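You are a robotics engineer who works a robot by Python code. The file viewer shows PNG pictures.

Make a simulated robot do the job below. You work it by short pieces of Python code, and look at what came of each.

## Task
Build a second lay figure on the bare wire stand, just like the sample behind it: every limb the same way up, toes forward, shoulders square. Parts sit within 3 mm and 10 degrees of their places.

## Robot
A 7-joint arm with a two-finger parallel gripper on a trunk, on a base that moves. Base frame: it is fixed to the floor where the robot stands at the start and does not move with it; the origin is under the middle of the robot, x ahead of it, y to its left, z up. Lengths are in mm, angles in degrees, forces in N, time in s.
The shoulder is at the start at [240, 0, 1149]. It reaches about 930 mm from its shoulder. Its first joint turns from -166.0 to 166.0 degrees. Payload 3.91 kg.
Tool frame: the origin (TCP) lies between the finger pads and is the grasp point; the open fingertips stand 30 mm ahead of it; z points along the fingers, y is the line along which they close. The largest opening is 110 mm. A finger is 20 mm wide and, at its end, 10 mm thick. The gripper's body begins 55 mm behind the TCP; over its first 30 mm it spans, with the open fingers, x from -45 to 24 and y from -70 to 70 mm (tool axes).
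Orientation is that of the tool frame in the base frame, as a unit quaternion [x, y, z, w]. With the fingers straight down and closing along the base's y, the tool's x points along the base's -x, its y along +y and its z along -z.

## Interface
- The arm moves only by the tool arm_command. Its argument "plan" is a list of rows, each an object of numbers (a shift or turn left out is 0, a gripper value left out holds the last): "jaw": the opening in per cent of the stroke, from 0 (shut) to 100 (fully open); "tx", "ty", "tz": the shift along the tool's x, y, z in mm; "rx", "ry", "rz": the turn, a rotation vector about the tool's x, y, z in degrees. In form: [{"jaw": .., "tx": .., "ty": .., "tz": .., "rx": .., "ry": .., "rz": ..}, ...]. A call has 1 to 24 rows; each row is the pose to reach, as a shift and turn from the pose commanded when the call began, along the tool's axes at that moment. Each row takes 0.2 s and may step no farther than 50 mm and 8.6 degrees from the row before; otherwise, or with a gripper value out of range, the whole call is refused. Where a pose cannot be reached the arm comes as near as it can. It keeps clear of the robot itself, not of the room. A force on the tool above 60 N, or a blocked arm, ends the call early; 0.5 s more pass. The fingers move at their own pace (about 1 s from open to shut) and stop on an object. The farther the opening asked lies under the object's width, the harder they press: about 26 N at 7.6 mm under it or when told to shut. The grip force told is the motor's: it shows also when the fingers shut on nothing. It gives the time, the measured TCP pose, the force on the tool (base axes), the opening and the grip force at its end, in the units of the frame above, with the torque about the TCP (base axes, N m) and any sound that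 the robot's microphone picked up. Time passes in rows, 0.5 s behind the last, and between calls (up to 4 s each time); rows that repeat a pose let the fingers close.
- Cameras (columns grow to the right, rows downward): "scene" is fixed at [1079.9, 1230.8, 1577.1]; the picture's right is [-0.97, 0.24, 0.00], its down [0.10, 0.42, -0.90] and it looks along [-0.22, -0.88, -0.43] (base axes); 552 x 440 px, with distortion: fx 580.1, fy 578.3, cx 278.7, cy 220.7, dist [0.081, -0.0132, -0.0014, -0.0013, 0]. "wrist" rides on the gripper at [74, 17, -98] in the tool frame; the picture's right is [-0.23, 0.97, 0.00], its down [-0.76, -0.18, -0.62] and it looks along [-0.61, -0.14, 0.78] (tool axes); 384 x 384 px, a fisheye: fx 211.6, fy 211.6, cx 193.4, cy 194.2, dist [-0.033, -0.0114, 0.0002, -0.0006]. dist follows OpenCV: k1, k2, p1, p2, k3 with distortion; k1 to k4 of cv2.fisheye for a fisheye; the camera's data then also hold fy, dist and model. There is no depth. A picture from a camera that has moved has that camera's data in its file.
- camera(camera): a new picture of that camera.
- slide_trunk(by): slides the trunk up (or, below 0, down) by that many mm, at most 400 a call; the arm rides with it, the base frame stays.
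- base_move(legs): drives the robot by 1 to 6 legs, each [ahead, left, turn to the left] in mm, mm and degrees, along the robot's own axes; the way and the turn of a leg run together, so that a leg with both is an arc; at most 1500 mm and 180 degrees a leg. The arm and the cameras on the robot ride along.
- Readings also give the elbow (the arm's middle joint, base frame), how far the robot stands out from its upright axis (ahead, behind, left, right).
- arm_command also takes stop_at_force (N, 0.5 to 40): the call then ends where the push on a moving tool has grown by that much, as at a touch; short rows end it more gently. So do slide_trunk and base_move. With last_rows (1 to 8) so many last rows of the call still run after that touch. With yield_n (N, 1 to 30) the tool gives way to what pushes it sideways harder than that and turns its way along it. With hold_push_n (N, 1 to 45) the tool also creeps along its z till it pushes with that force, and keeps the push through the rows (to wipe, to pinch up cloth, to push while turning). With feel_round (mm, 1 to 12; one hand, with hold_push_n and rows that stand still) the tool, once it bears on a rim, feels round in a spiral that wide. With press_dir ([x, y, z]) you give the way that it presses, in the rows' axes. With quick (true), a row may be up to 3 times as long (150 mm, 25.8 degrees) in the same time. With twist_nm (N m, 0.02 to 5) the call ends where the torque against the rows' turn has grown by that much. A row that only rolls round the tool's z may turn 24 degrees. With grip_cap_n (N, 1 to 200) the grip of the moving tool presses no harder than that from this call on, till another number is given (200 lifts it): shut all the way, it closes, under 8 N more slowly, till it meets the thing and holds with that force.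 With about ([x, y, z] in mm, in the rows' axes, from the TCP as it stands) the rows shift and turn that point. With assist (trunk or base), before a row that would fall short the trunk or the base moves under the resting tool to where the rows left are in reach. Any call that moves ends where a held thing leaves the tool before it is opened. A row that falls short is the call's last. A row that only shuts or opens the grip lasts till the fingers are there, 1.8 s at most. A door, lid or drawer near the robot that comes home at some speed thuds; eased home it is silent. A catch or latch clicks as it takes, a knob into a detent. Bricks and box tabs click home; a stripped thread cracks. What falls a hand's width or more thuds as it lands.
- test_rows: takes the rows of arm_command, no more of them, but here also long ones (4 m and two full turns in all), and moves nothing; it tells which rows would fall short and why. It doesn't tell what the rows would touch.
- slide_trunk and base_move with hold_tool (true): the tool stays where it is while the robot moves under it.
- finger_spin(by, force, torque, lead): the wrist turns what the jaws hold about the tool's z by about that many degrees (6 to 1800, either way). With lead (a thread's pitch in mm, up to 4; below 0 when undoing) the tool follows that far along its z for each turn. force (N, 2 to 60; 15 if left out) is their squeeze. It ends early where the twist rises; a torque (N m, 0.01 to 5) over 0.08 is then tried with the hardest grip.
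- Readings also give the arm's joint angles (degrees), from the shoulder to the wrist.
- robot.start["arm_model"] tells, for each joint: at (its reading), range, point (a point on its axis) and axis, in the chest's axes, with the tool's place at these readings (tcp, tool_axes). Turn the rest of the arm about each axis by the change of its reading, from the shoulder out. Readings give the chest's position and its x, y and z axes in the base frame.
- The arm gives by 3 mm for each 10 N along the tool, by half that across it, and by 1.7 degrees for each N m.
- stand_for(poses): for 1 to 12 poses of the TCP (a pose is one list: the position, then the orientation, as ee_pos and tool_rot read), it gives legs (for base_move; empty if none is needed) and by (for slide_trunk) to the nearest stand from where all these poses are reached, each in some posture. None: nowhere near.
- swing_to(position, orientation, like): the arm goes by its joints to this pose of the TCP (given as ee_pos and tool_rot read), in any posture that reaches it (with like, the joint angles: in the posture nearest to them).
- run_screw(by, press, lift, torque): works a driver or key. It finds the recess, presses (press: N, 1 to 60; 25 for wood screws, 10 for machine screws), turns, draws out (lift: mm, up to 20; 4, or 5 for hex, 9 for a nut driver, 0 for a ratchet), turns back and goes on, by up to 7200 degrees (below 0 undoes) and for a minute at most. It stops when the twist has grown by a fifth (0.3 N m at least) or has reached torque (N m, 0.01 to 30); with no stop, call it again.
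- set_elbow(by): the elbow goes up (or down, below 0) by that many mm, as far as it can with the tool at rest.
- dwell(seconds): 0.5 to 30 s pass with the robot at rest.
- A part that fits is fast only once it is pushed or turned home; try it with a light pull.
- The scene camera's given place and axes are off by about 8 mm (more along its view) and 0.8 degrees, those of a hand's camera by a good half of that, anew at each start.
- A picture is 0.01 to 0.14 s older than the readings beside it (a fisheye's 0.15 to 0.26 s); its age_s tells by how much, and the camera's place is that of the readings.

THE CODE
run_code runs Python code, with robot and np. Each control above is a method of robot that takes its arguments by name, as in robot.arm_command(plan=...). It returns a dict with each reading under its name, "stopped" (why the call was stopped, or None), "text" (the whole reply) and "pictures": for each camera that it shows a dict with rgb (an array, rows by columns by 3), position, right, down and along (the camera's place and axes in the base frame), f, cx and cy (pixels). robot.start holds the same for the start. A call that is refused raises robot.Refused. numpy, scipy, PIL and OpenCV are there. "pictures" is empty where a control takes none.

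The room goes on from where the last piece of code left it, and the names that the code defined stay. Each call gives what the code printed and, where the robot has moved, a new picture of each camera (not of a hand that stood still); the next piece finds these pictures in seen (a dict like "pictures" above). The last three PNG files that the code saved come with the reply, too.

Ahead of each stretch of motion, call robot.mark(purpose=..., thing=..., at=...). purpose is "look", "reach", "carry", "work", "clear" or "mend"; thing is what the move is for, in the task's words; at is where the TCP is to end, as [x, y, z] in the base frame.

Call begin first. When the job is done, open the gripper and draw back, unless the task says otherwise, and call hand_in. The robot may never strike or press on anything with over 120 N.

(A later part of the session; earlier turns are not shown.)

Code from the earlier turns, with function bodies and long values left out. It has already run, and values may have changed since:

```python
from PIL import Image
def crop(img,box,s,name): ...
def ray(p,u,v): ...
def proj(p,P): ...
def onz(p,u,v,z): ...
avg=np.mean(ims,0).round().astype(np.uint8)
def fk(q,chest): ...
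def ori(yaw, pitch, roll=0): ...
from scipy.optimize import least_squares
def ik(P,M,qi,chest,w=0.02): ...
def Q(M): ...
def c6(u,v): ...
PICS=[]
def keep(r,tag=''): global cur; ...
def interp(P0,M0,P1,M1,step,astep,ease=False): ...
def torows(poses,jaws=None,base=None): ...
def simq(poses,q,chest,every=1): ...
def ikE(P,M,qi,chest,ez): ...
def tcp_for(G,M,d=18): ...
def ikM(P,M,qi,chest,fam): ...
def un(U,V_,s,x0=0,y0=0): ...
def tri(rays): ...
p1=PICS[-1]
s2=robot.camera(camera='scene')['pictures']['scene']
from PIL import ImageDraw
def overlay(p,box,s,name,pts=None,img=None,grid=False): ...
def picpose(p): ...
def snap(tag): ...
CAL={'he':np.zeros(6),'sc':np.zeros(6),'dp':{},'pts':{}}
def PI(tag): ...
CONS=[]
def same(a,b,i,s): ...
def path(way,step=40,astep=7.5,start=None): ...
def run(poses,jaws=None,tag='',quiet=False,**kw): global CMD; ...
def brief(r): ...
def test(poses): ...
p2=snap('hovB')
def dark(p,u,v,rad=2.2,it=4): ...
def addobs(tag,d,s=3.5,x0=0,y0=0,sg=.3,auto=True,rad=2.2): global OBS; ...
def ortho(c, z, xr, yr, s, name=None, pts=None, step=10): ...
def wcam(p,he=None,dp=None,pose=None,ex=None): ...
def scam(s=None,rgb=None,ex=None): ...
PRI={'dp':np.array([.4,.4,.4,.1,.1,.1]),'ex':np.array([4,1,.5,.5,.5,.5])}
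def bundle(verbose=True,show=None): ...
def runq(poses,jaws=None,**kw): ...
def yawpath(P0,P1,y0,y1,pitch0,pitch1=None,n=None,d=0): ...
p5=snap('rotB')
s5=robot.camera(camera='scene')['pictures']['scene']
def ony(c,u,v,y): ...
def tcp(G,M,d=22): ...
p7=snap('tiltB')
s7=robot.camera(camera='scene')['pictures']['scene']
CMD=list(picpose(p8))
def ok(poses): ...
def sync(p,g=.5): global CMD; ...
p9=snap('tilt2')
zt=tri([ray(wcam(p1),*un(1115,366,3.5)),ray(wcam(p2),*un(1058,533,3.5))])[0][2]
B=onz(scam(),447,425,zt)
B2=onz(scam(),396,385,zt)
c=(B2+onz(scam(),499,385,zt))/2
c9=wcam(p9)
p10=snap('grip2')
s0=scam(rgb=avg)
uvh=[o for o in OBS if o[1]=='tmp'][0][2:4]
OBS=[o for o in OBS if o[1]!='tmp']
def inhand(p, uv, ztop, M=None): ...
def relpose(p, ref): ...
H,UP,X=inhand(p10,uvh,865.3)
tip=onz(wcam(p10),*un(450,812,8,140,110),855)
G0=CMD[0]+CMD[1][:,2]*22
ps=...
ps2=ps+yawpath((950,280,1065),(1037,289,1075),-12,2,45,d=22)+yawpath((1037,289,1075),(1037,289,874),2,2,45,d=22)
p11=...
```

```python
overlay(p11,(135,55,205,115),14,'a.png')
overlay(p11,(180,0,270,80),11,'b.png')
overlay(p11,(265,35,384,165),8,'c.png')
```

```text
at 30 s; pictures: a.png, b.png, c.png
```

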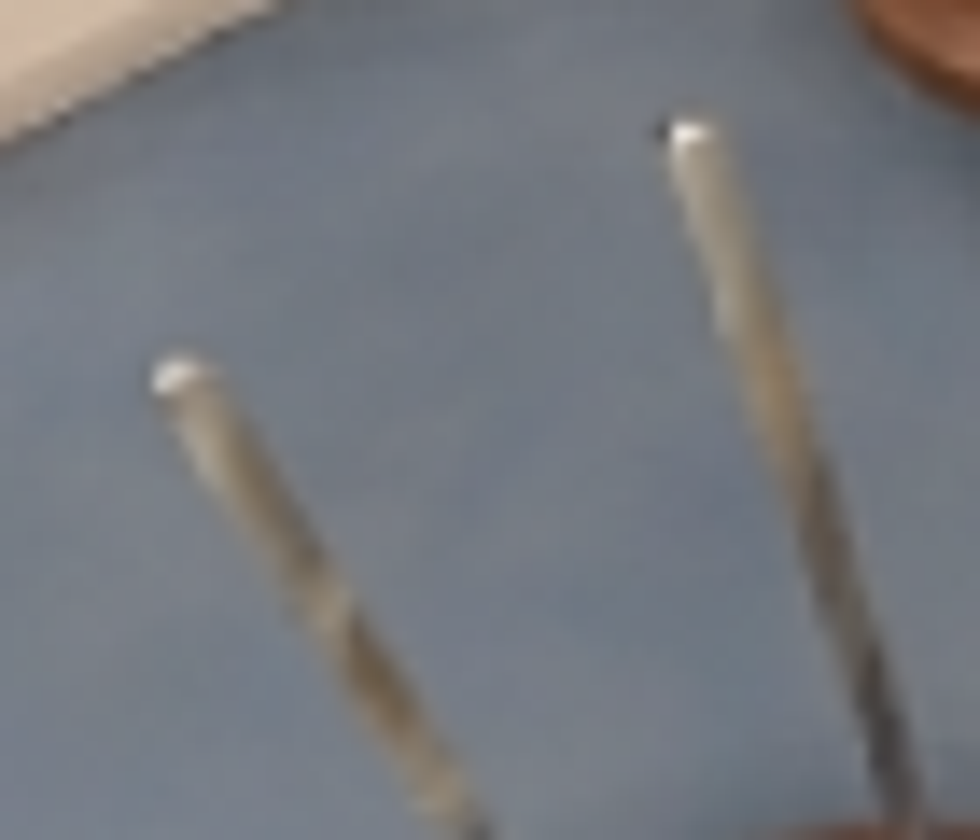

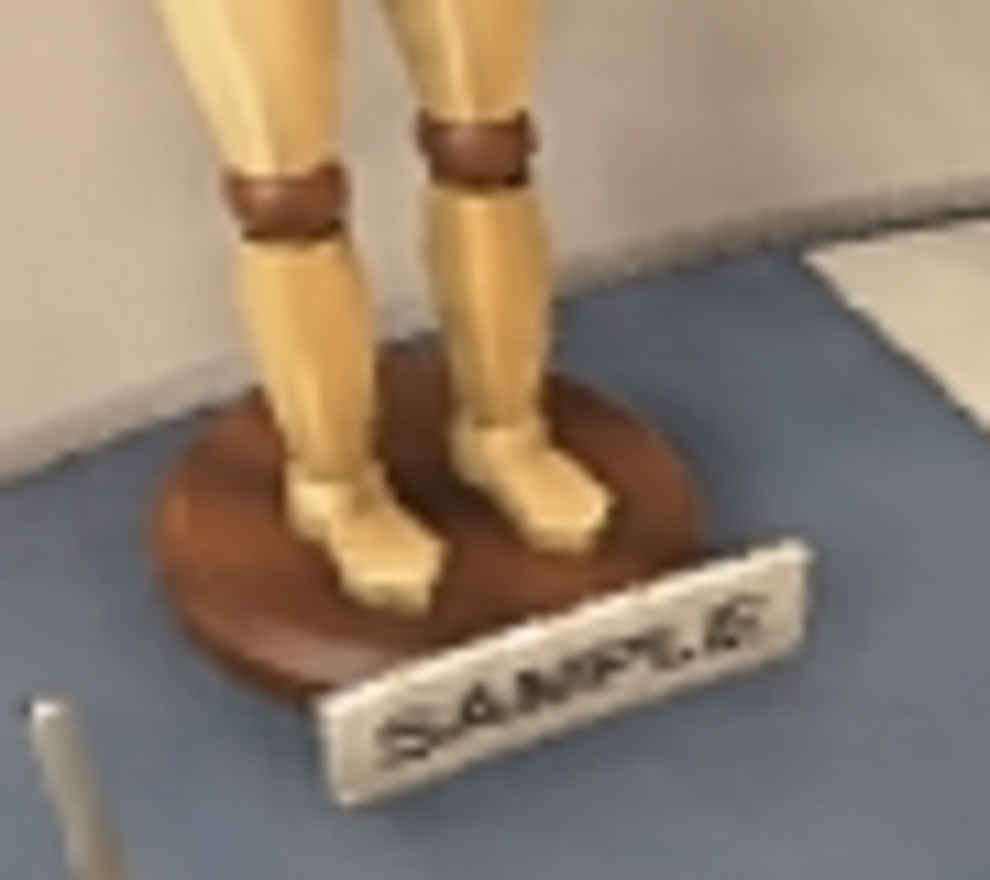

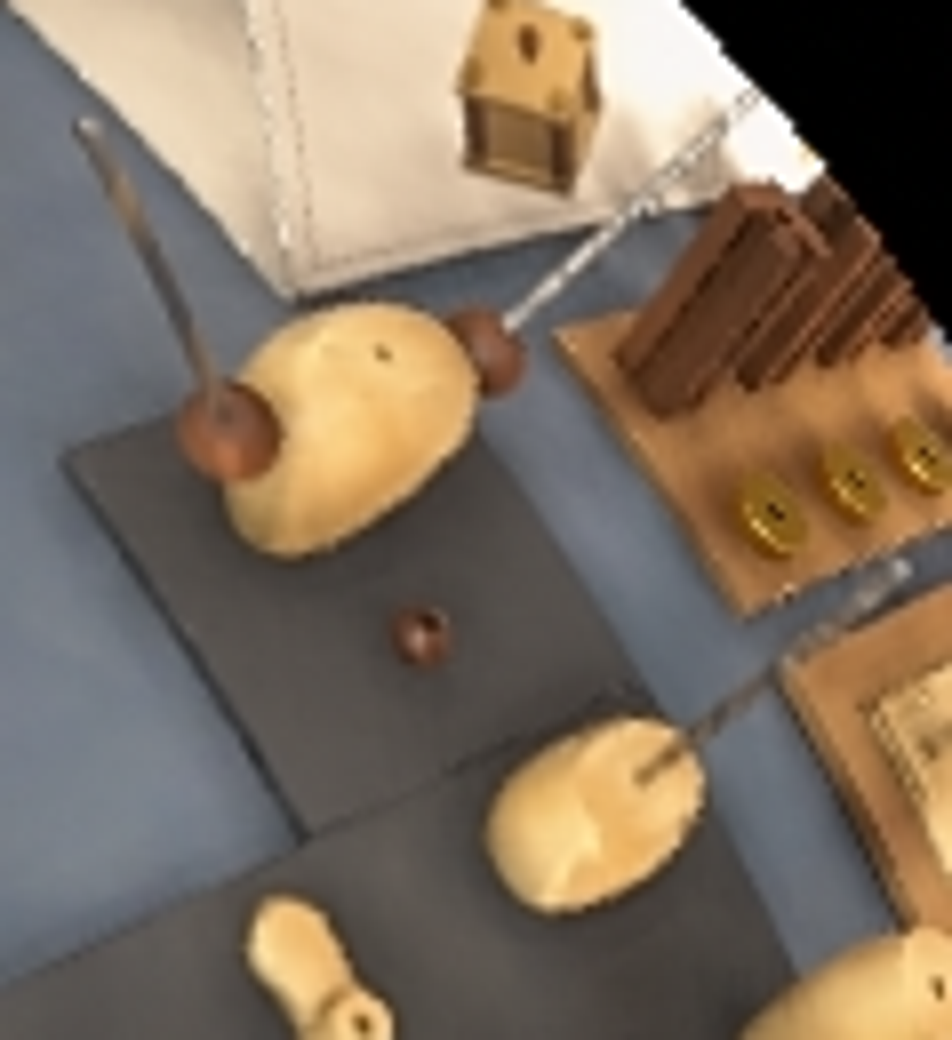

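```python
addobs('st1',{'wLt':(183,380),'wRt':(690,137)},s=14,x0=135,y0=55,auto=False,sg=.4)
addobs('st1',{'waist':(905,661),'footA':(1087,573),'shinA':(1203,644),'uarmA':(1259,603),'thighA':(1337,554),'elbB':(1116,398)},rad=1.8)
addobs('st1',{'mat2':(62,460),'spine_b':(643,777),'spine_t':(900,571),'armL_t':(88,126),'armL_b':(224,412),'armR_b':(507,327),'chest_h':(382,353)},s=8,x0=265,y0=35,auto=False,sg=.6)
addobs('over',{'spine_b':(217,405),'armL_b':(617,757),'chest_h':(438,796)},s=8,x0=90,y0=110,auto=False,sg=.6)
OBS+=[('S','wRt',*un(255,178,18,160,250),.5),('S','wLt',*un(298,338,18,160,250),.6),('S','armL_b',*un(138,535,18,160,250),.6),('S','armL_t',*un(168,80,6,140,235),.6),('S','spine_b',*un(404,210,6,140,235),.6)]
def vert(a,b,s): return lambda X:[(X[a][0]-X[b][0])/s,(X[a][1]-X[b][1])/s]
CONS+=[vert('wLt','wLb',.3),vert('wRt','wRb',.3),same('wLt','wRt',2,.2),vert('spine_b','spine_t',.5),vert('armL_t','armL_b',.5),same('armL_b','armR_b',2,.3)]
PRI['dp']=np.array([.55,.55,.55,.12,.12,.12])
bundle(False,['wRb','wLb','wRt','wLt','spine_b','spine_t','armL_b','armL_t','armR_b','chest_h','elbB','footA'])
G0=CMD[0]+CMD[1][:,2]*22
ps=yawpath(G0,(1008,289,1072),-12,3,45,d=22,n=4)
robot.mark(purpose='carry',thing='foot',at=tcp((1037,289,874),ori(3,45)).tolist())
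run(ps); p12=snap('st2'); sync(p12,.3)
overlay(p12,(160,95,260,195),10,'a.png',proj(wcam(p12),[CAL['pts'][k] for k in('wLt','wRt')]))
overlay(p12,(0,0,384,260),3.5,'b.png',proj(wcam(p12),list(CAL['pts'].values())))
```

```text
moved thighA 2.9 0.1
moved elbB -0.4 -1.2
he [-11.56   1.85   2.18   0.19  -0.22  -0.06] [0.43 0.32 0.88 0.15 0.16 0.14] 
sc [-2.22  6.46  2.33 -0.3   0.41  0.39] ex [27.87  9.62  0.24 -0.19  0.17 -0.28] [0.71 0.2  0.25 0.45 0.46 0.44] cost 199.4
backB rms 0.16 [ 0.61 -0.38 -0.38  0.01  0.02 -0.08] []
gripB rms 0.04 [-0.27 -0.09 -0.14 -0.    0.   -0.  ] []
hovB rms 0.21 [-0.34 -0.41  0.28 -0.2  -0.01  0.08] []
over rms 0.34 [-0.73  1.15 -0.23  0.1   0.14  0.13] []
preB rms 0.27 [-0.04  0.37 -0.22  0.01 -0.01  0.  ] []
rotB rms 0.24 [ 0.44 -0.08 -0.12  0.01  0.02 -0.11] []
setB rms 0.25 [ 0.33 -0.41  1.28 -0.08 -0.06  0.13] []
st1 rms 5.56 [-0.63 -0.36 -0.04  0.06  0.06 -0.08] [('thighA', [-2.0, -0.0]), ('armL_t', [30.2, 3.6])]
tilt2 rms 0.17 [ 0.28  0.4  -0.87  0.1   0.03  0.01] []
tiltB rms 0.21 [ 0.2   0.32  1.32  0.02 -0.08 -0.02] []
S rms 0.56 [0. 0. 0. 0. 0. 0.] [('armL_t', [-3.2, -1.2])]
wRb [1037.7  252.9  858.6] [0.9 0.7 1.3]
wLb [1036.1  288.6  858.6] [0.9 0.7 1.3]
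wRt [1037.7  253.  1047.4] [0.9 0.6 1. ]
wLt [1036.   288.5 1047.4] [0.9 0.7 1. ]
spine_b [951.9  22.  884.9] [1.  2.  2.3]
spine_t [951.9  22.  994.3] [1.  2.1 2.2]
armL_b [1048.5   91.   913. ] [1.3 1.7 1.9]
armL_t [1049.    91.8  994.7] [1.4 1.8 2.7]
armR_b [1051.4    6.4  913.1] [1.8 2.7 1.9]
chest_h [1051.7   46.1  913.3] [2.7 2.8 4. ]
elbB [1007.6   41.2  861.6] [1.  1.2 1.1]
footA [929.  110.2 865. ] [0.7 0.7 1. ]
t 31.3 ee [992.2, 287.7, 1086.0] err [-0.3 -0.5 -1.6] [ 0.2 -0.  -0.1] F [-0.2, -0.3, 0.2] [0.0, 0.0, 0.04] jaw 18.9 15.3 q [-82, 109, 95, 98, 90, 41, -26] elb [489.0, 336.0, 1262.0] chest [310.0, -0.3, 1148.8] ["joints allow a turn about the tool's z of: [190.0, -140.0]"]
sync [ 0.45 -0.08 -1.68] [ 0.15 -0.01 -0.04]
at 31 s; pictures: scene, wrist, a.png, b.png
```

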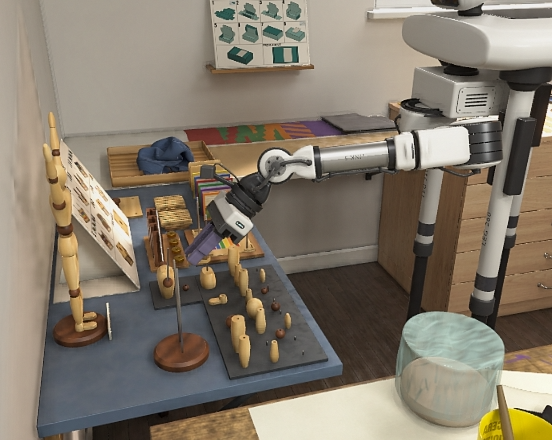

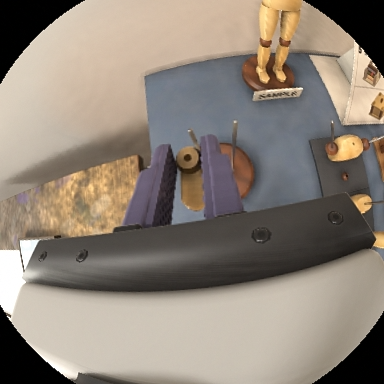

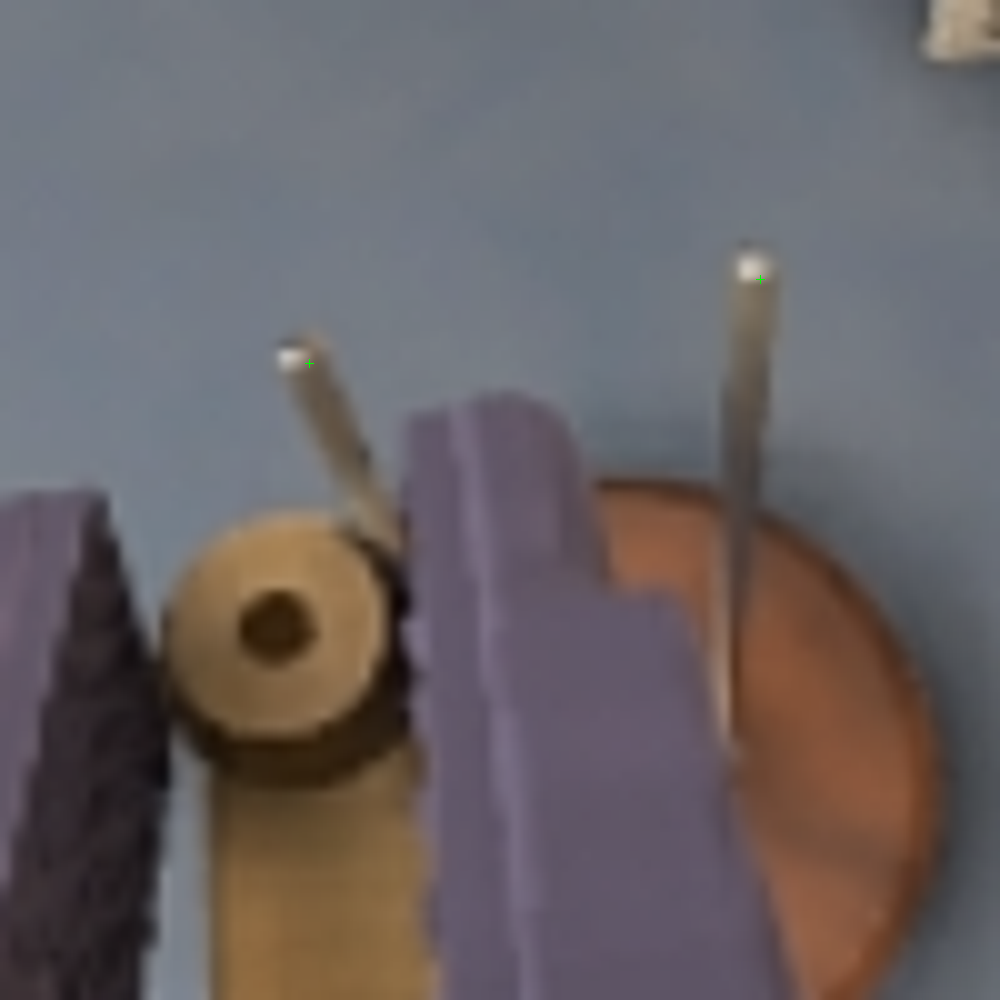

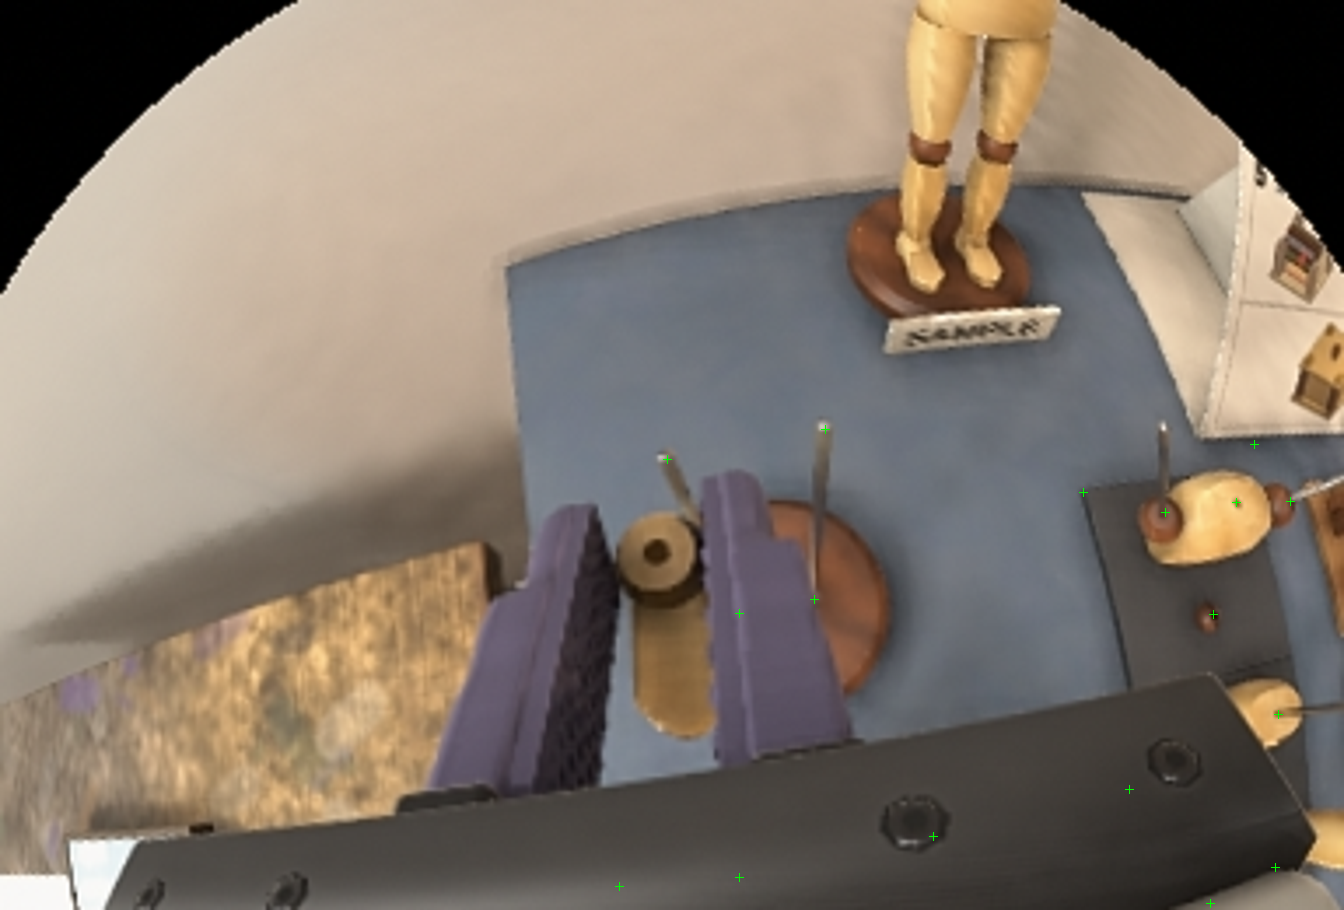

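```python
CONS.pop(-2)
for p in PICS: p['usecmd']=False; p.pop('pose',None)
_snap=snap
def snap(tag):
    p=_snap(tag); p['usecmd']=False; return p
PRI['dp']=np.array([.5,.5,.5,.12,.12,.12])
addobs('st1',{'thighA':(1337,554)},auto=False,sg=.6)
addobs('st2',{'wLt':(302,358),'wRt':(753,269)},s=10,x0=160,y0=95,auto=False,sg=.3)
addobs('st2',{'armL_t':(1163,427),'mat2':(1086,489),'armL_b':(1163,510),'chest_h':(1237,501),'armR_b':(1292,500),'spine_b':(1279,711)},auto=False,sg=.6)
bundle(False,['wRb','wLb','wRt','wLt','spine_b','spine_t','armL_b','armL_t','armR_b','chest_h','elbB','footA','footB2'])
c=wcam(p12)
uvh=dark(p12,*un(278,627,10,160,95),4.5); print(uvh)
# in-hand hole from the grip picture with the refined pose
CAL['dp']['grip2']=np.zeros(6); c9=wcam(p9); p10['pose']=(c9['P'],c9['M'])
H,UP,X=inhand(p10,uvh,CAL['pts']['footB2'][2]); print(H,UP)
top=c['P']+c['M']@H; bot=top-c['M']@UP*19; print('top',top.round(2),'bottom',bot.round(2),'to go',(CAL['pts']['wLt']-bot).round(2))
print(np.degrees(np.arctan2(*(CAL['pts']['wLt']-CAL['pts']['wRt'])[[0,1]])))
ortho(c,868,(1170,1290),(80,200),8,'a.png')
```

```text
he [-11.53   1.56   2.81   0.14  -0.24  -0.08] [0.42 0.3  0.8  0.15 0.16 0.12] 
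sc [-1.68  7.5   2.45 -0.29  0.45  0.42] ex [ 2.822e+01  9.640e+00  2.000e-02 -1.400e-01  9.000e-02 -4.500e-01] [0.64 0.2  0.24 0.45 0.45 0.46] cost 71.8
backB rms 0.16 [ 0.49 -0.42 -0.6   0.02  0.04 -0.08] []
gripB rms 0.07 [-0.36 -0.29 -0.15 -0.    0.   -0.  ] []
hovB rms 0.21 [-0.25 -0.45  0.45 -0.25 -0.01  0.05] []
over rms 0.29 [-0.68  0.71 -0.36  0.1   0.17  0.06] []
preB rms 0.25 [ 0.01  0.43 -0.23  0.02 -0.01  0.  ] []
rotB rms 0.23 [ 0.51 -0.05  0.01 -0.    0.01 -0.11] []
setB rms 0.25 [ 0.38 -0.36  1.09 -0.09 -0.07  0.15] []
st1 rms 0.18 [-0.15  0.02  0.26 -0.04  0.04 -0.05] []
st2 rms 0.15 [-0.13 -0.22 -0.13  0.05  0.03 -0.02] []
tilt2 rms 0.2 [ 0.07  0.46 -1.25  0.11  0.07  0.04] []
tiltB rms 0.23 [ 0.1   0.27  1.02  0.03 -0.08 -0.01] []
S rms 0.24 [0. 0. 0. 0. 0. 0.] []
wRb [1038.6  253.1  857.8] [0.7 0.5 1.3]
wLb [1036.6  288.9  857.8] [0.7 0.5 1.3]
wRt [1038.6  253.3 1047.1] [0.7 0.4 0.9]
wLt [1036.6  288.8 1047.1] [0.7 0.4 0.9]
spine_b [952.6  20.5 883.7] [0.9 1.8 2.2]
spine_t [952.6  20.5 993.9] [0.9 1.9 2.1]
armL_b [1049.3   92.   912.3] [1.1 1.2 1.7]
armL_t [1044.6  149.5 1019.8] [1.  1.3 1.6]
armR_b [1052.2    4.3  912.3] [1.3 2.1 1.7]
chest_h [1051.9   45.7  913.5] [1.7 2.1 2.9]
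elbB [1008.1   40.   860.9] [0.9 1.2 1.1]
footA [929.3 109.7 864.4] [0.6 0.6 1. ]
footB2 [782.8 266.4 865.1] [0.3 0.3 0.8]
(np.float64(186.90121780535023), np.float64(157.38658621516512))
[2.15619618e+00 1.72735044e-02 1.76519812e+01] [ 0.70698964 -0.00380739 -0.70721365]
top [1006.77  288.62 1074.79] bottom [1006.77  288.62 1055.79] to go [29.82  0.2  -8.68]
-3.2115819422905236
at 31 s; pictures: a.png
```

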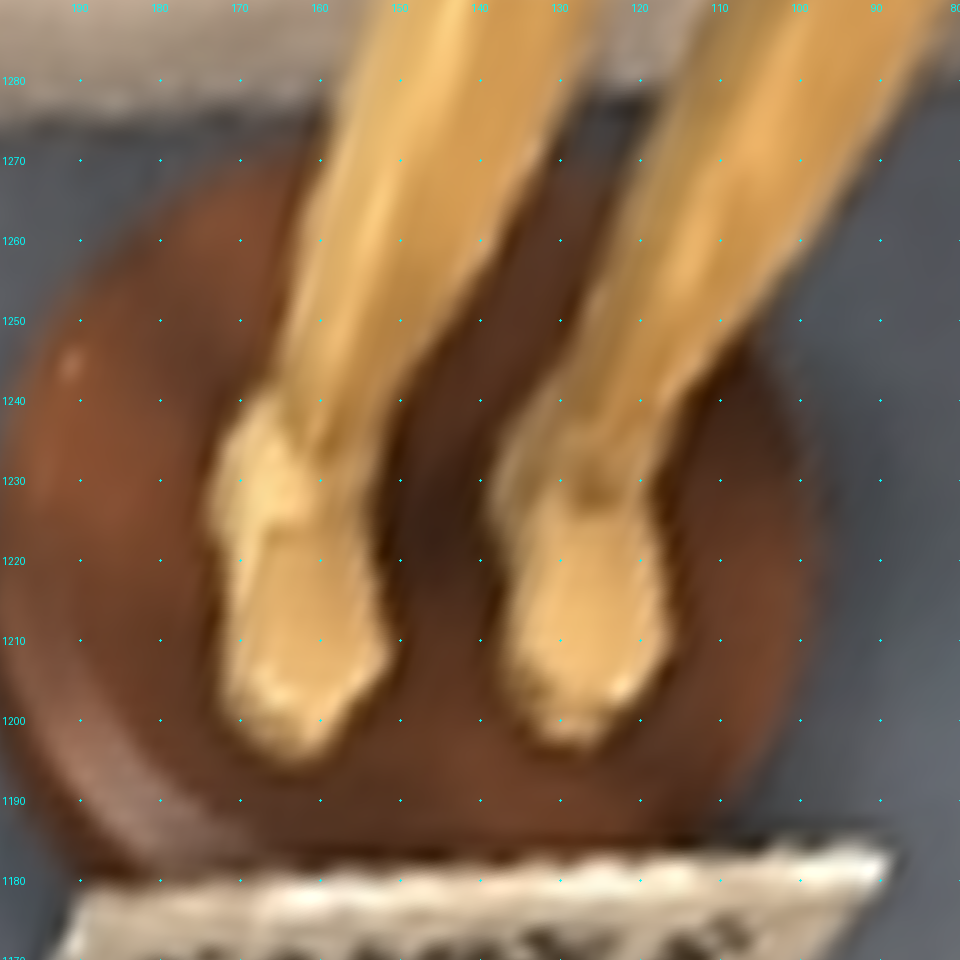

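```python
HB=H-UP*19
def rel(c,Pd,Md):
    # command that takes the measured pose of picture c to the desired one
    dM=Md@c['M'].T
    return CMD[0]+(Pd-c['P']), dM@CMD[1]
WL=CAL['pts']['wLt'].copy(); WR=CAL['pts']['wRt'].copy()
Md=ori(5.5,45); Pd=WL+[0,0,4.5]-Md@HB
Pc,Mc=rel(c,Pd,Md); print(Pc,Pd)
run(path([(Pc+[-3,0,2],Mc,14),(Pc,Mc)]))
p13=snap('st3'); 
overlay(p13,(160,105,270,205),9,'a.png',proj(wcam(p13),[CAL['pts'][k] for k in('wLt','wRt')]))
s13=robot.camera(camera='scene')['pictures']['scene']
overlay(s13,(155,235,215,285),15,'b.png',proj(scam(),[WL,WR]))
```

```text
[1022.45932111  287.84586224 1082.87553211] [1022.64206567  287.56731905 1081.56691807]
t 32.7 ee [1023.1, 288.4, 1083.0] err [0.6 0.6 0.1] [-0.2  0.   0. ] F [0.8, 0.4, 0.1] [-0.01, -0.03, 0.01] jaw 18.9 15.1 q [-77, 109, 96, 92, 91, 41, -29] elb [521.0, 327.0, 1259.0] chest [310.2, -0.4, 1148.7] ["joints allow a turn about the tool's z of: [200.0, -140.0]"]
at 33 s; pictures: scene, wrist, a.png, b.png
```

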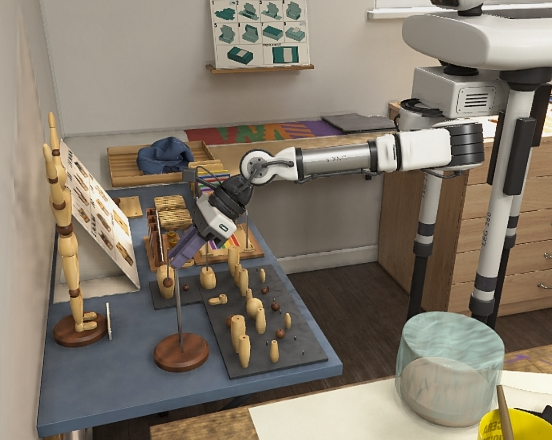

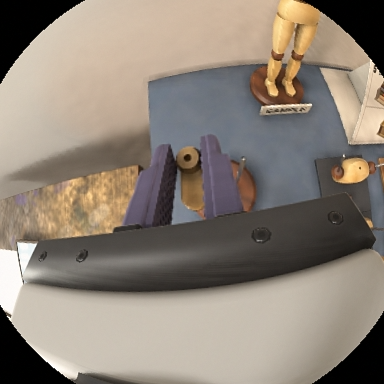

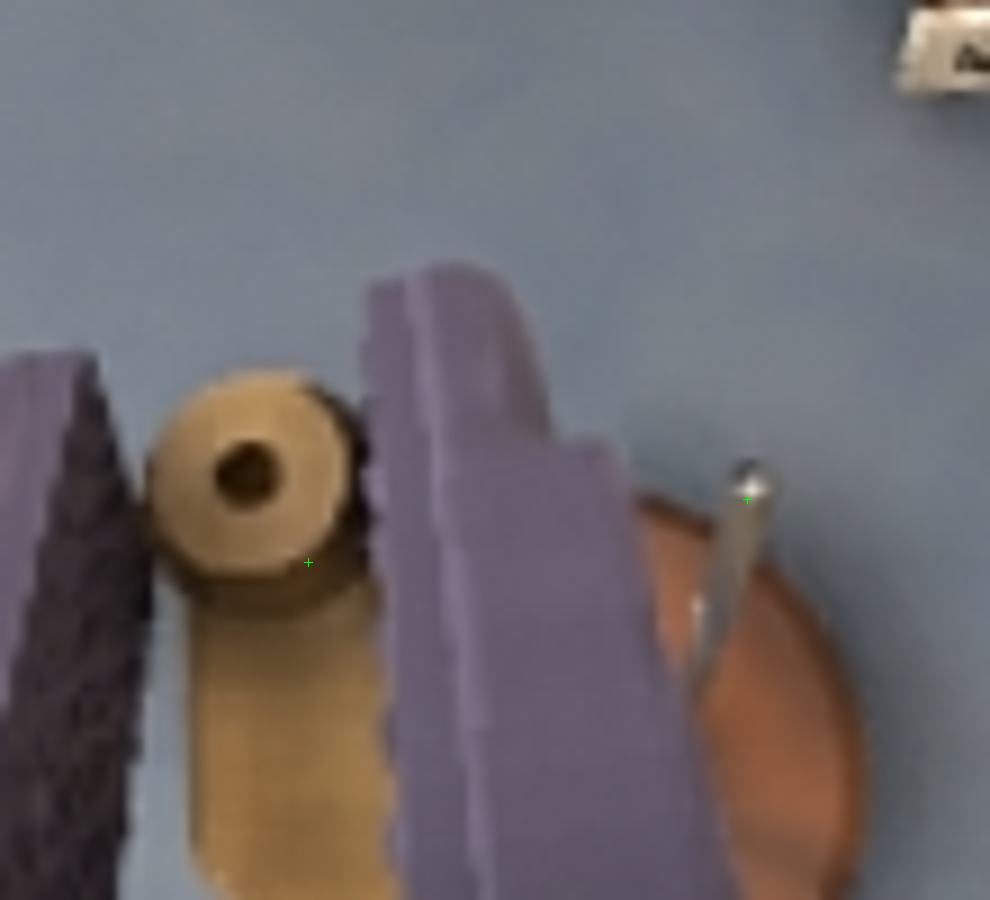

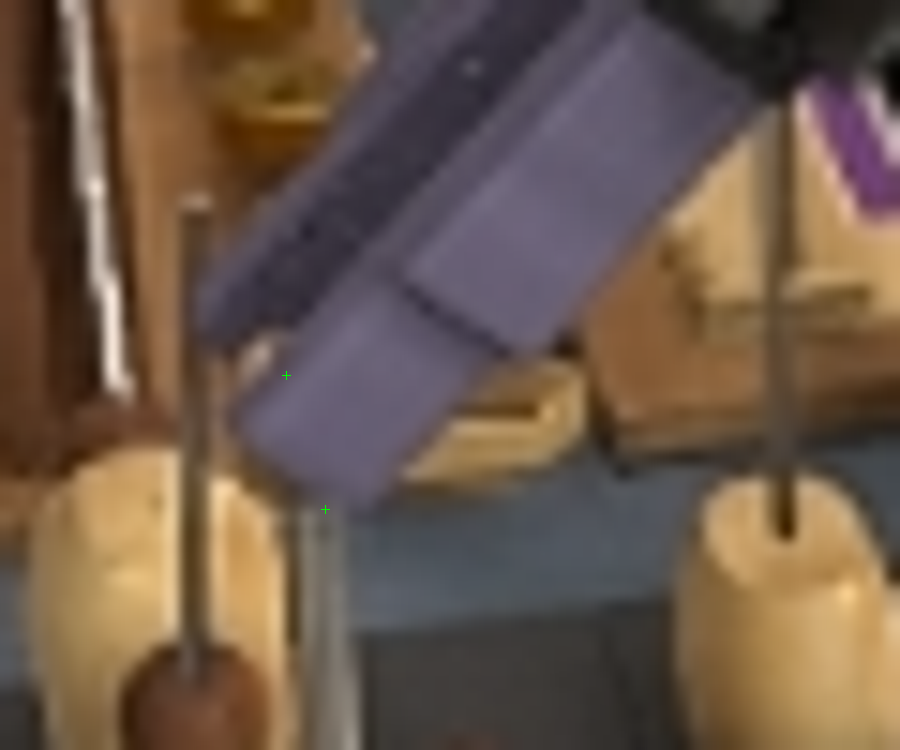

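```python
def fixpose(p,L,sp=.7,sr=.12):
    # L: list of (world point,(u,v),sigma)
    X=np.array([l[0] for l in L]); U=np.array([l[1] for l in L]); S=np.array([l[2] for l in L])[:,None]
    f=lambda d: np.r_[((proj(wcam(p,dp=d),X)-U)/S).ravel(),d/np.array([sp,sp,sp,sr,sr,sr])]
    r=least_squares(f,np.zeros(6)); CAL['dp'][p['tag']]=r.x
    print('dp',r.x.round(2),'res',(proj(wcam(p),X)-U).round(2).tolist()); return wcam(p)
c=fixpose(p13,[(WR,un(750,487,9,160,105),.3)])
bot=c['P']+c['M']@HB; d=WL-bot; print('to go',d.round(2),'axis',(c['M']@UP).round(4))
P1=CMD[0]+[d[0],d[1],-2]; P2=P1+[0,0,d[2]+2-12]
robot.mark(purpose='carry',thing='foot',at=[1022,288,888])
r=run(path([(P1,CMD[1]),(P2,CMD[1],2.5)]),stop_at_force=3)
p14=snap('st4'); 
overlay(p14,(160,105,270,205),9,'a.png',proj(wcam(p14),[WL,WR]))
```

```text
dp [-0.88  0.24 -0.25  0.01  0.02 -0.01] res [[-0.02, 0.12]]
to go [ 0.27 -0.41 -5.61] axis [8.0e-04 8.1e-03 1.0e+00]
t 34.7 ee [1022.3, 287.0, 1065.2] err [-0.4 -0.4 -0.1] [-0.2  0.   0.1] F [0.1, -0.2, -0.5] [-0.01, 0.0, -0.01] jaw 18.9 14.7 q [-77, 108, 98, 93, 94, 40, -31] elb [522.0, 327.0, 1253.0] chest [310.2, -0.4, 1148.7] ["joints allow a turn about the tool's z of: [200.0, -140.0]"]
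at 35 s; pictures: scene, wrist, a.png
```

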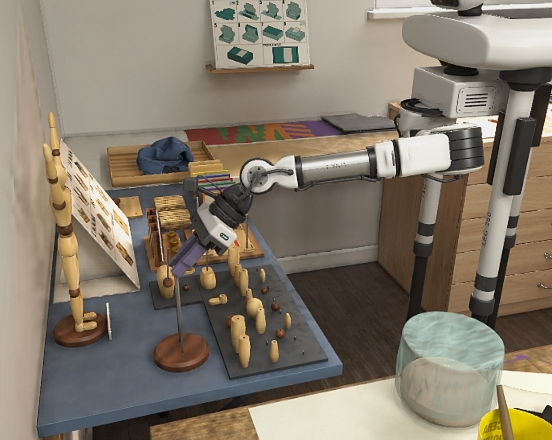

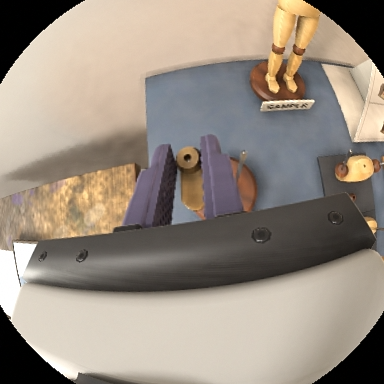

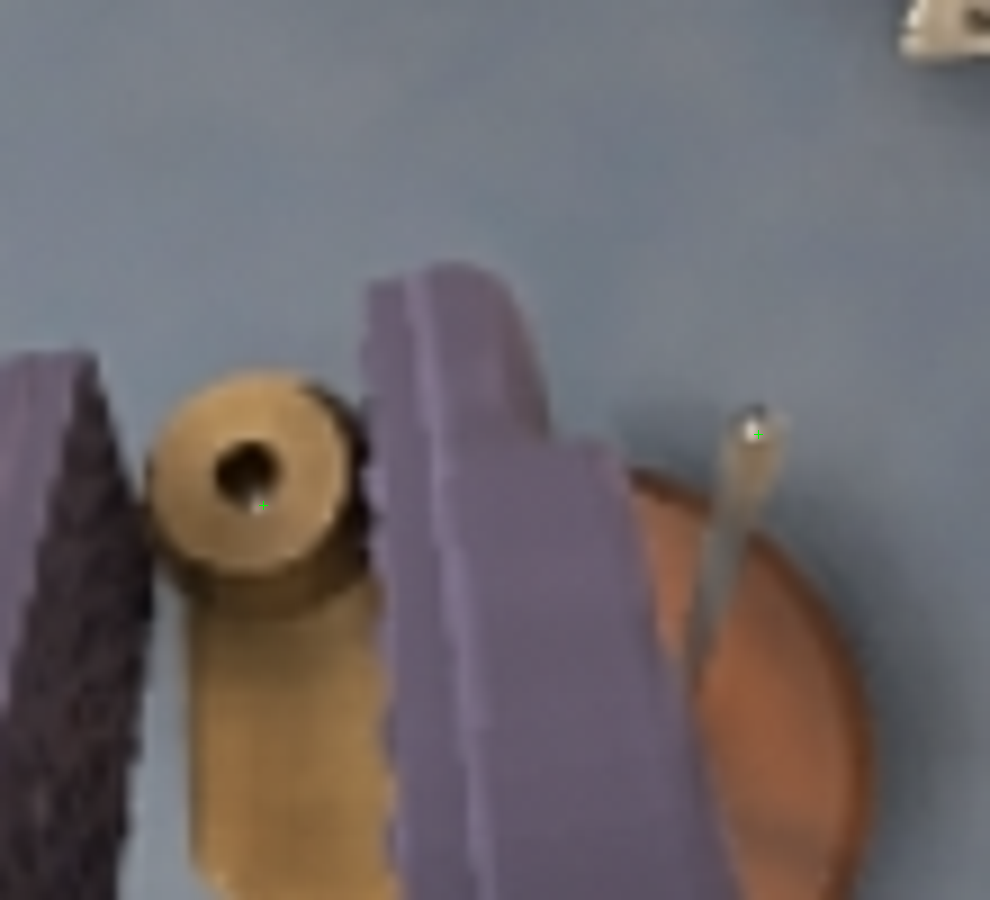

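```python
def boxpts(x,y,z): return np.array([[a,b,c_] for a in x for b in y for c_ in z],float)
def drawbox(name,img,c,P,M,boxes,box,s):
    im=Image.fromarray(img).crop(box); im=im.resize((int(im.width*s),int(im.height*s)),Image.BICUBIC); d=ImageDraw.Draw(im)
    for b in boxes:
        uv=(proj(c,P+boxpts(*b)@M.T)-box[:2]+.5)*s-.5
        for i in range(8):
            for j in range(i):
                if bin(i^j).count('1')==1: d.line([*uv[i],*uv[j]],fill=(0,255,0))
    im.save(name)
BX=[((-46,-24),(-22,22),(-62,-100)),((-24,24),(-70,70),(-55,-70))]
c5=wcam(p5); drawbox('a.png',s5['rgb'],scam(),c5['P'],c5['M'],BX,(265,235,335,335),10)
c7=wcam(p7); drawbox('b.png',s7['rgb'],scam(),c7['P'],c7['M'],BX,(285,260,365,345),11)
c1=wcam(p1); drawbox('c.png',s2['rgb'],scam(),c1['P'],c1['M'],BX,(220,140,310,240),10)
```

```text
at 35 s; pictures: a.png, b.png, c.png
```

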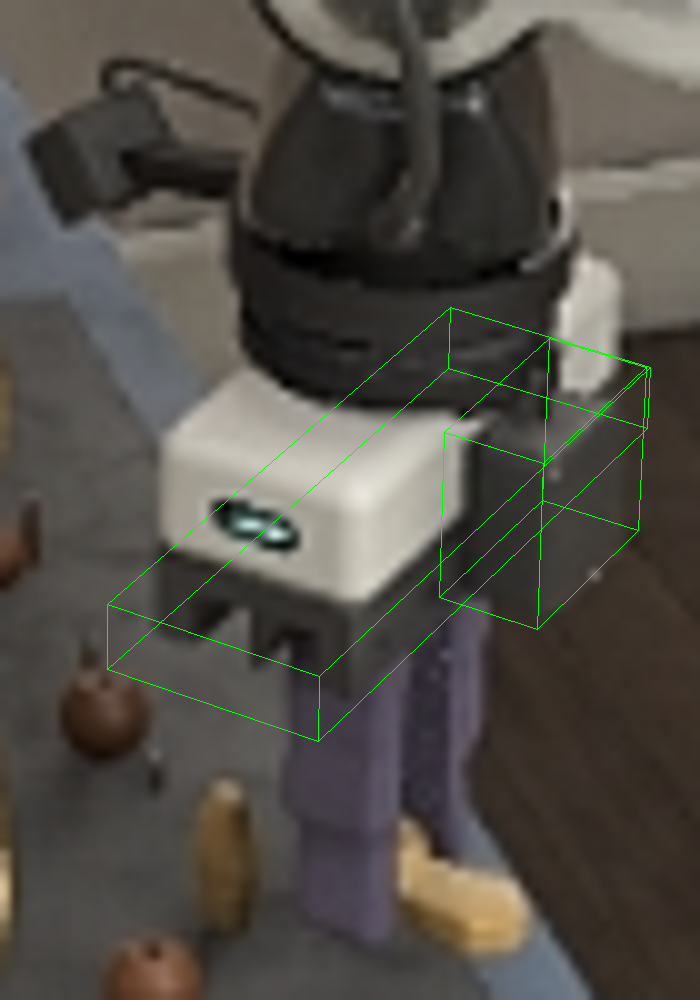

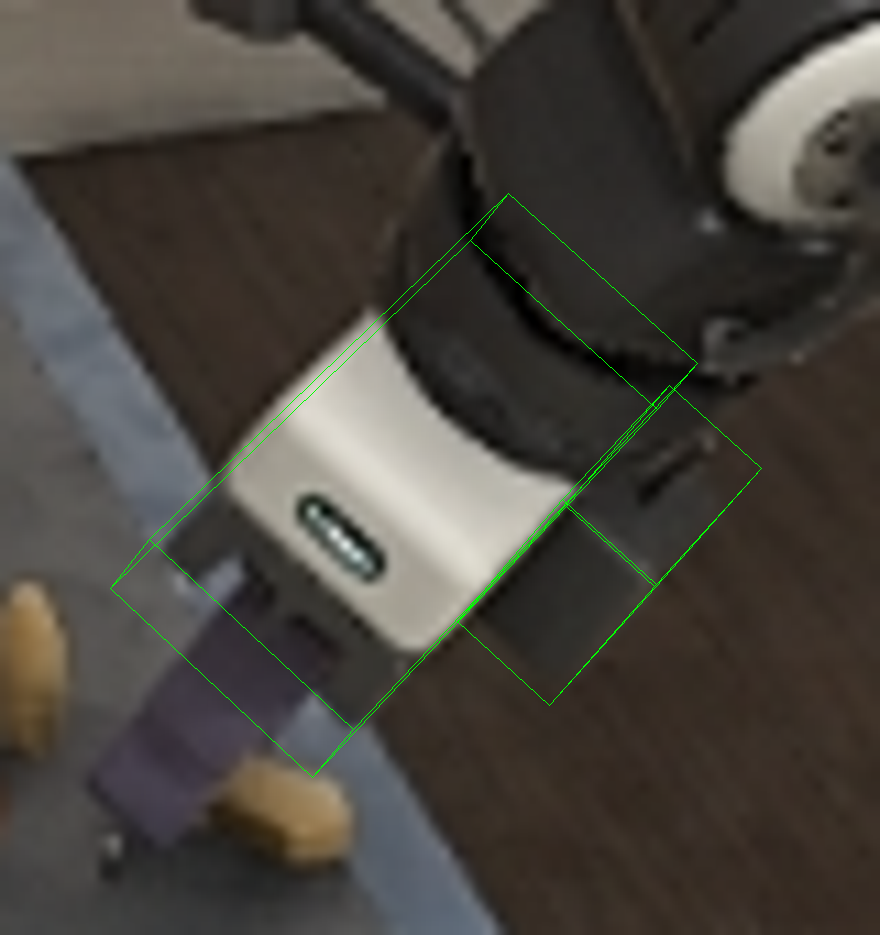

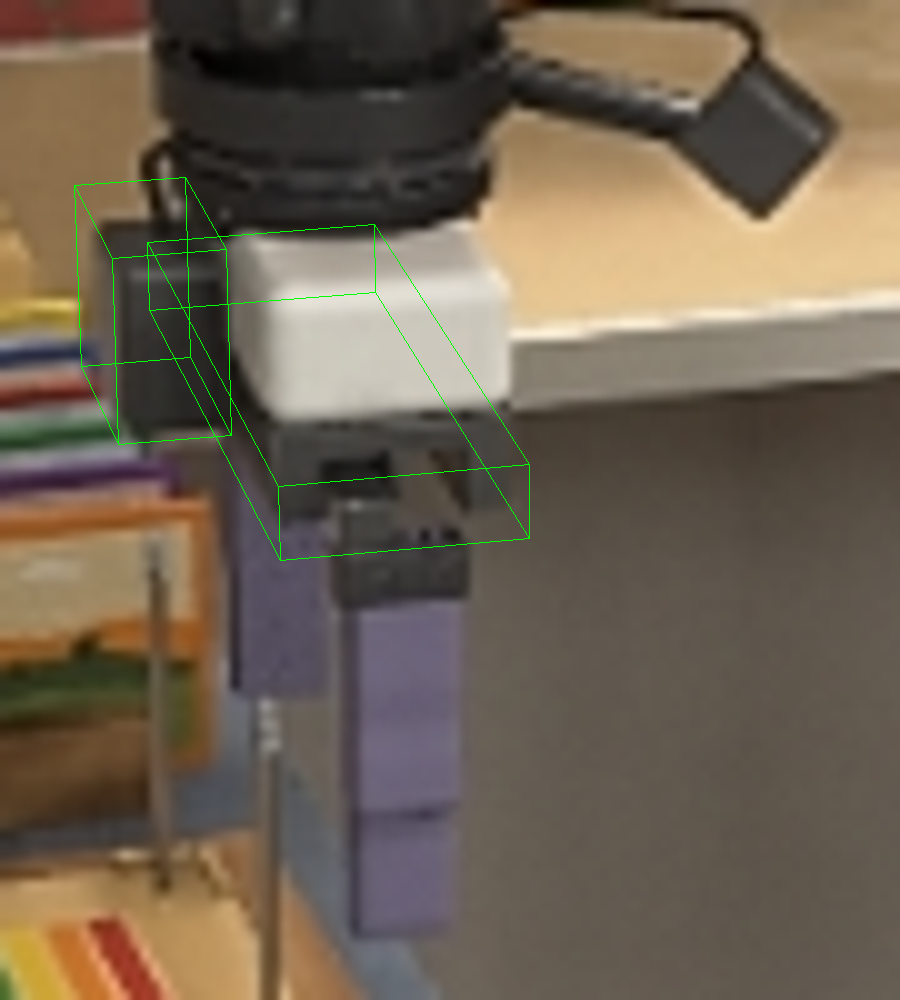

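```python
PT3=CAL['pts']
def tr(L):
    X,e=tri([ray(scam() if t=='S' else wcam(PI(t)),*uv) for t,uv in L]); print(X.round(1),e); return X
HEAD=tr([('over',un(697,326,3.5)),('tilt2',un(536,115,3.5)),('S',un(688,437,6,140,235))])
HANDB=tr([('over',un(772,177,3.5)),('tilt2',un(619,325,3.5)),('rotB',un(613,358,3.5)),('S',un(886,470,6,140,235))])
HANDA=tr([('over',un(350,320,3.5)),('hovB',un(90,572,3.5)),('S',un(735,203,6,140,235))])
MAT=846.
def cyl(c,r,z0,z1,ax=None,n=16,r1=None):
    out=[]; r1=r if r1 is None else r1
    for z in np.linspace(z0,z1,max(2,int(abs(z1-z0)/4)+1)):
        rr=r+(r1-r)*(z-z0)/(z1-z0)
        a=np.linspace(0,2*np.pi,n,endpoint=False); out.append(np.stack([c[0]+rr*np.cos(a),c[1]+rr*np.sin(a),np.full(n,z)],1))
    return np.vstack(out+[[c[0],c[1],z1]])
def rod(a,b,r=2.2):
    a=np.array(a,float); b=np.array(b,float); t=np.linspace(0,1,int(np.linalg.norm(b-a)/3)+2)[:,None]; L=a+(b-a)*t
    u=(b-a)/np.linalg.norm(b-a); e1=np.cross(u,[1,0,0]); e1/=np.linalg.norm(e1); e2=np.cross(u,e1)
    return np.vstack([L+r*(np.cos(k)*e1+np.sin(k)*e2) for k in np.linspace(0,2*np.pi,8 if r<5 else 16,endpoint=False)])
ENV={}
for k,r_ in dict(thighA=15.5,thighB=15.5,shinA=12,shinB=12,uarmA=11,uarmB=11,farmA=9,farmB=9,kneeA=10.5,kneeB=10.5,elbA=8.5,elbB=8.5,waist=15,footA=10).items(): ENV[k]=cyl(PT3[k],r_,MAT,PT3[k][2])
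ENV['head']=cyl(HEAD,20,MAT,HEAD[2]+22); ENV['handA']=cyl(HANDA,8.5,MAT,HANDA[2]); ENV['handB']=cyl(HANDB,8.5,MAT,HANDB[2])
e_=cyl((0,0),1,MAT,PT3['spine_b'][2],n=24)*[21,31,1]+[*PT3['spine_b'][:2],0]; ENV['pelvis']=np.vstack([e_,rod(PT3['spine_b'],PT3['spine_t'])])
cc=(PT3['armL_b']+PT3['armR_b'])/2; aR=PT3['armR_b']+(PT3['armL_t']-PT3['armL_b'])*[-1,-1,1]
ENV['chest']=np.vstack([cyl((0,0),1,MAT,915,n=24)*[23,36,1]+[cc[0],cc[1],0],rod(PT3['armL_b'],PT3['armL_t']),rod(PT3['armR_b'],aR),cyl(PT3['armL_b'],10,893,913),cyl(PT3['armR_b'],10,893,913)])
BASE=857.8; SC=(WL+WR)/2
ENV['wL']=rod([*WL[:2],BASE],WL); ENV['wR']=rod([*WR[:2],BASE],WR); ENV['base']=np.vstack([cyl(SC,r_,BASE-1,BASE,n=48) for r_ in range(5,58,4)])
ENV['pins']=np.vstack([cyl(c_,2,MAT,856,n=6) for c_ in [(807,288),(804,338),(866,292),(793.6,310.6),(813.5,188),(816.5,138),(819,88),(824,-10)]])
def gboxes(jaw):
    h=jaw/2
    return {'rail':((-24,24),(-52,52),(-97,-55)),'motor':((-46,-23),(-19,19),(-97,-61)),'fL':((-10,10),(h,h+10),(3,29.5)),'fR':((-10,10),(-h-10,-h),(3,29.5)),'gL':((-11,11),(h,h+18),(-55,5)),'gR':((-11,11),(-h-18,-h),(-55,5)),'wrist':((-36,36),(-36,36),(-245,-97)),'cam':((62,96),(0,35),(-133,-97)),'stalk':((30,66),(0,25),(-132,-110))}
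def clear(poses,jaw,skip=(),sub=3,start=None,top=4):
    res={}; P0,M0=start or CMD; allp=[]
    for P,M in poses:
        allp+=interp(P0,M0,P,M,max(np.linalg.norm(P-P0)/sub,1e-3) if np.linalg.norm(P-P0)>4 else 99,4); P0,M0=P,M
    B=gboxes(jaw)
    for i,(P,M) in enumerate(allp):
        for k,X in ENV.items():
            if k in skip: continue
            if np.linalg.norm(X[0]-P)>520: continue
            T=(X-P)@M
            for b,(x,y,z) in B.items():
                lo=np.array([x[0],y[0],z[0]]); hi=np.array([x[1],y[1],z[1]]); q=np.maximum(lo-T,T-hi)
                d=(np.linalg.norm(np.maximum(q,0),axis=1)+np.minimum(q.max(1),0)).min()
                if k not in res or d<res[k][0]: res[k]=(round(float(d),1),b,round(i/len(allp),2))
    out=sorted(res.items(),key=lambda a:a[1][0])[:top]; print('clear',out); return out[0][1][0]
c=wcam(p14); bot=c['P']+c['M']@HB; print(bot)
for gap in (0,15,21): clear([(CMD[0]+[0,0,BASE+gap-bot[2]],CMD[1])],19,skip=('wL',))
ps=path([(CMD[0]+[0,0,BASE+22-bot[2]],CMD[1],12)])
r=run(ps,stop_at_force=5)
p15=snap('st5'); overlay(p15,(120,40,300,220),5,'a.png')
```

```text
[872.8 191.7 874.2] [0.4, 0.3, 0.3]
[809.6 237.4 879.2] [0.6, 1.4, 0.1, 1.1]
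[821.8  39.7 879.3] [0.7, 2.0, 1.6]
[1036.88799639  288.5629759  1035.21962738]
clear [('thighB', (-10.6, 'motor', 0.67)), ('base', (2.2, 'fL', 0.67)), ('wR', (6.1, 'gL', 0.0)), ('shinB', (18.2, 'rail', 0.67))]
clear [('thighB', (-3.3, 'motor', 0.67)), ('wR', (6.0, 'gL', 0.33)), ('base', (17.2, 'fR', 0.67)), ('shinB', (28.0, 'rail', 0.67))]
clear [('thighB', (0.2, 'motor', 0.67)), ('wR', (6.0, 'gL', 0.0)), ('base', (23.1, 'fR', 0.67)), ('shinB', (32.0, 'rail', 0.67))]
t 41.4 ee [1023.7, 287.3, 911.2] err [ 1.  -0.1  1.4] [-0.1  0.3  0.1] F [0.6, -0.6, -0.1] [0.0, -0.01, 0.01] jaw 18.5 14.7 q [-74, 95, 109, 92, 115, 32, -42] elb [542.0, 334.0, 1171.0] chest [310.2, -0.4, 1148.9] ["joints allow a turn about the tool's z of: [290.0, -180.0]"]
at 41 s; pictures: scene, wrist, a.png
```

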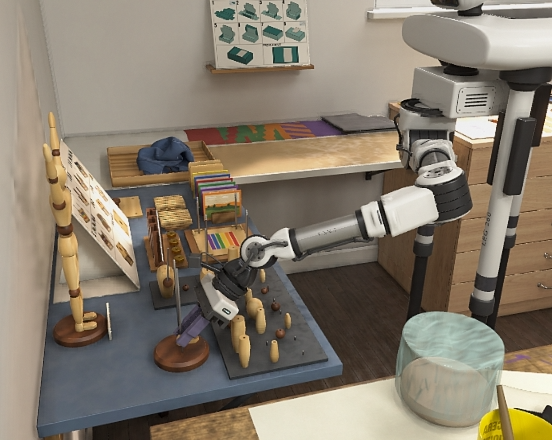

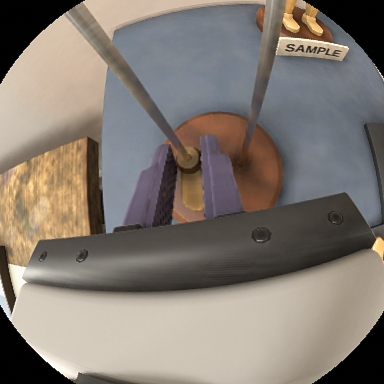

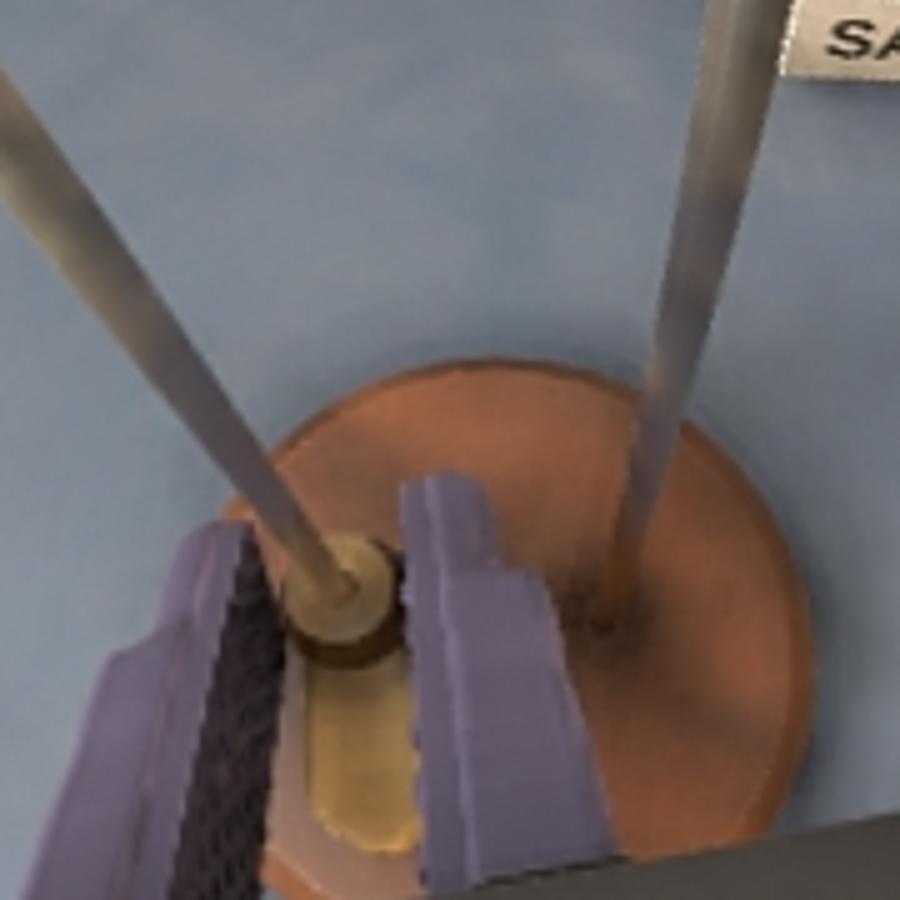

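```python
robot.mark(purpose='clear',thing='foot',at=CMD[0].tolist())
r=run([tuple(CMD)],jaws=24)
p16=snap('st6'); c=fixpose(p16,[(np.r_[WR[:2],BASE],un(602,622,5,120,40),.7)])
overlay(p16,(120,90,300,220),5,'a.png')
ortho(c,BASE+10,(985,1085),(225,325),9,'b.png',pts=[WL[:2],WR[:2],WL[:2]-33*np.array([np.cos(.056),np.sin(.056)])])
```

```text
t 42.1 ee [1023.7, 287.2, 911.5] err [ 1.  -0.2  1.7] [-0.1  0.   0.1] F [0.1, 0.1, -0.1] [0.03, 0.0, -0.02] jaw 23.4 0.1 q [-74, 95, 109, 92, 115, 32, -42] elb [542.0, 334.0, 1171.0] chest [310.2, -0.4, 1148.9] ['mean force: [0.39, 0.38, 0.05]', "joints allow a turn about the tool's z of: [290.0, -180.0]"]
dp [-1.    0.12 -0.24  0.01  0.03 -0.02] res [[-0.04, 0.83]]
at 42 s; pictures: scene, wrist, a.png, b.png
```

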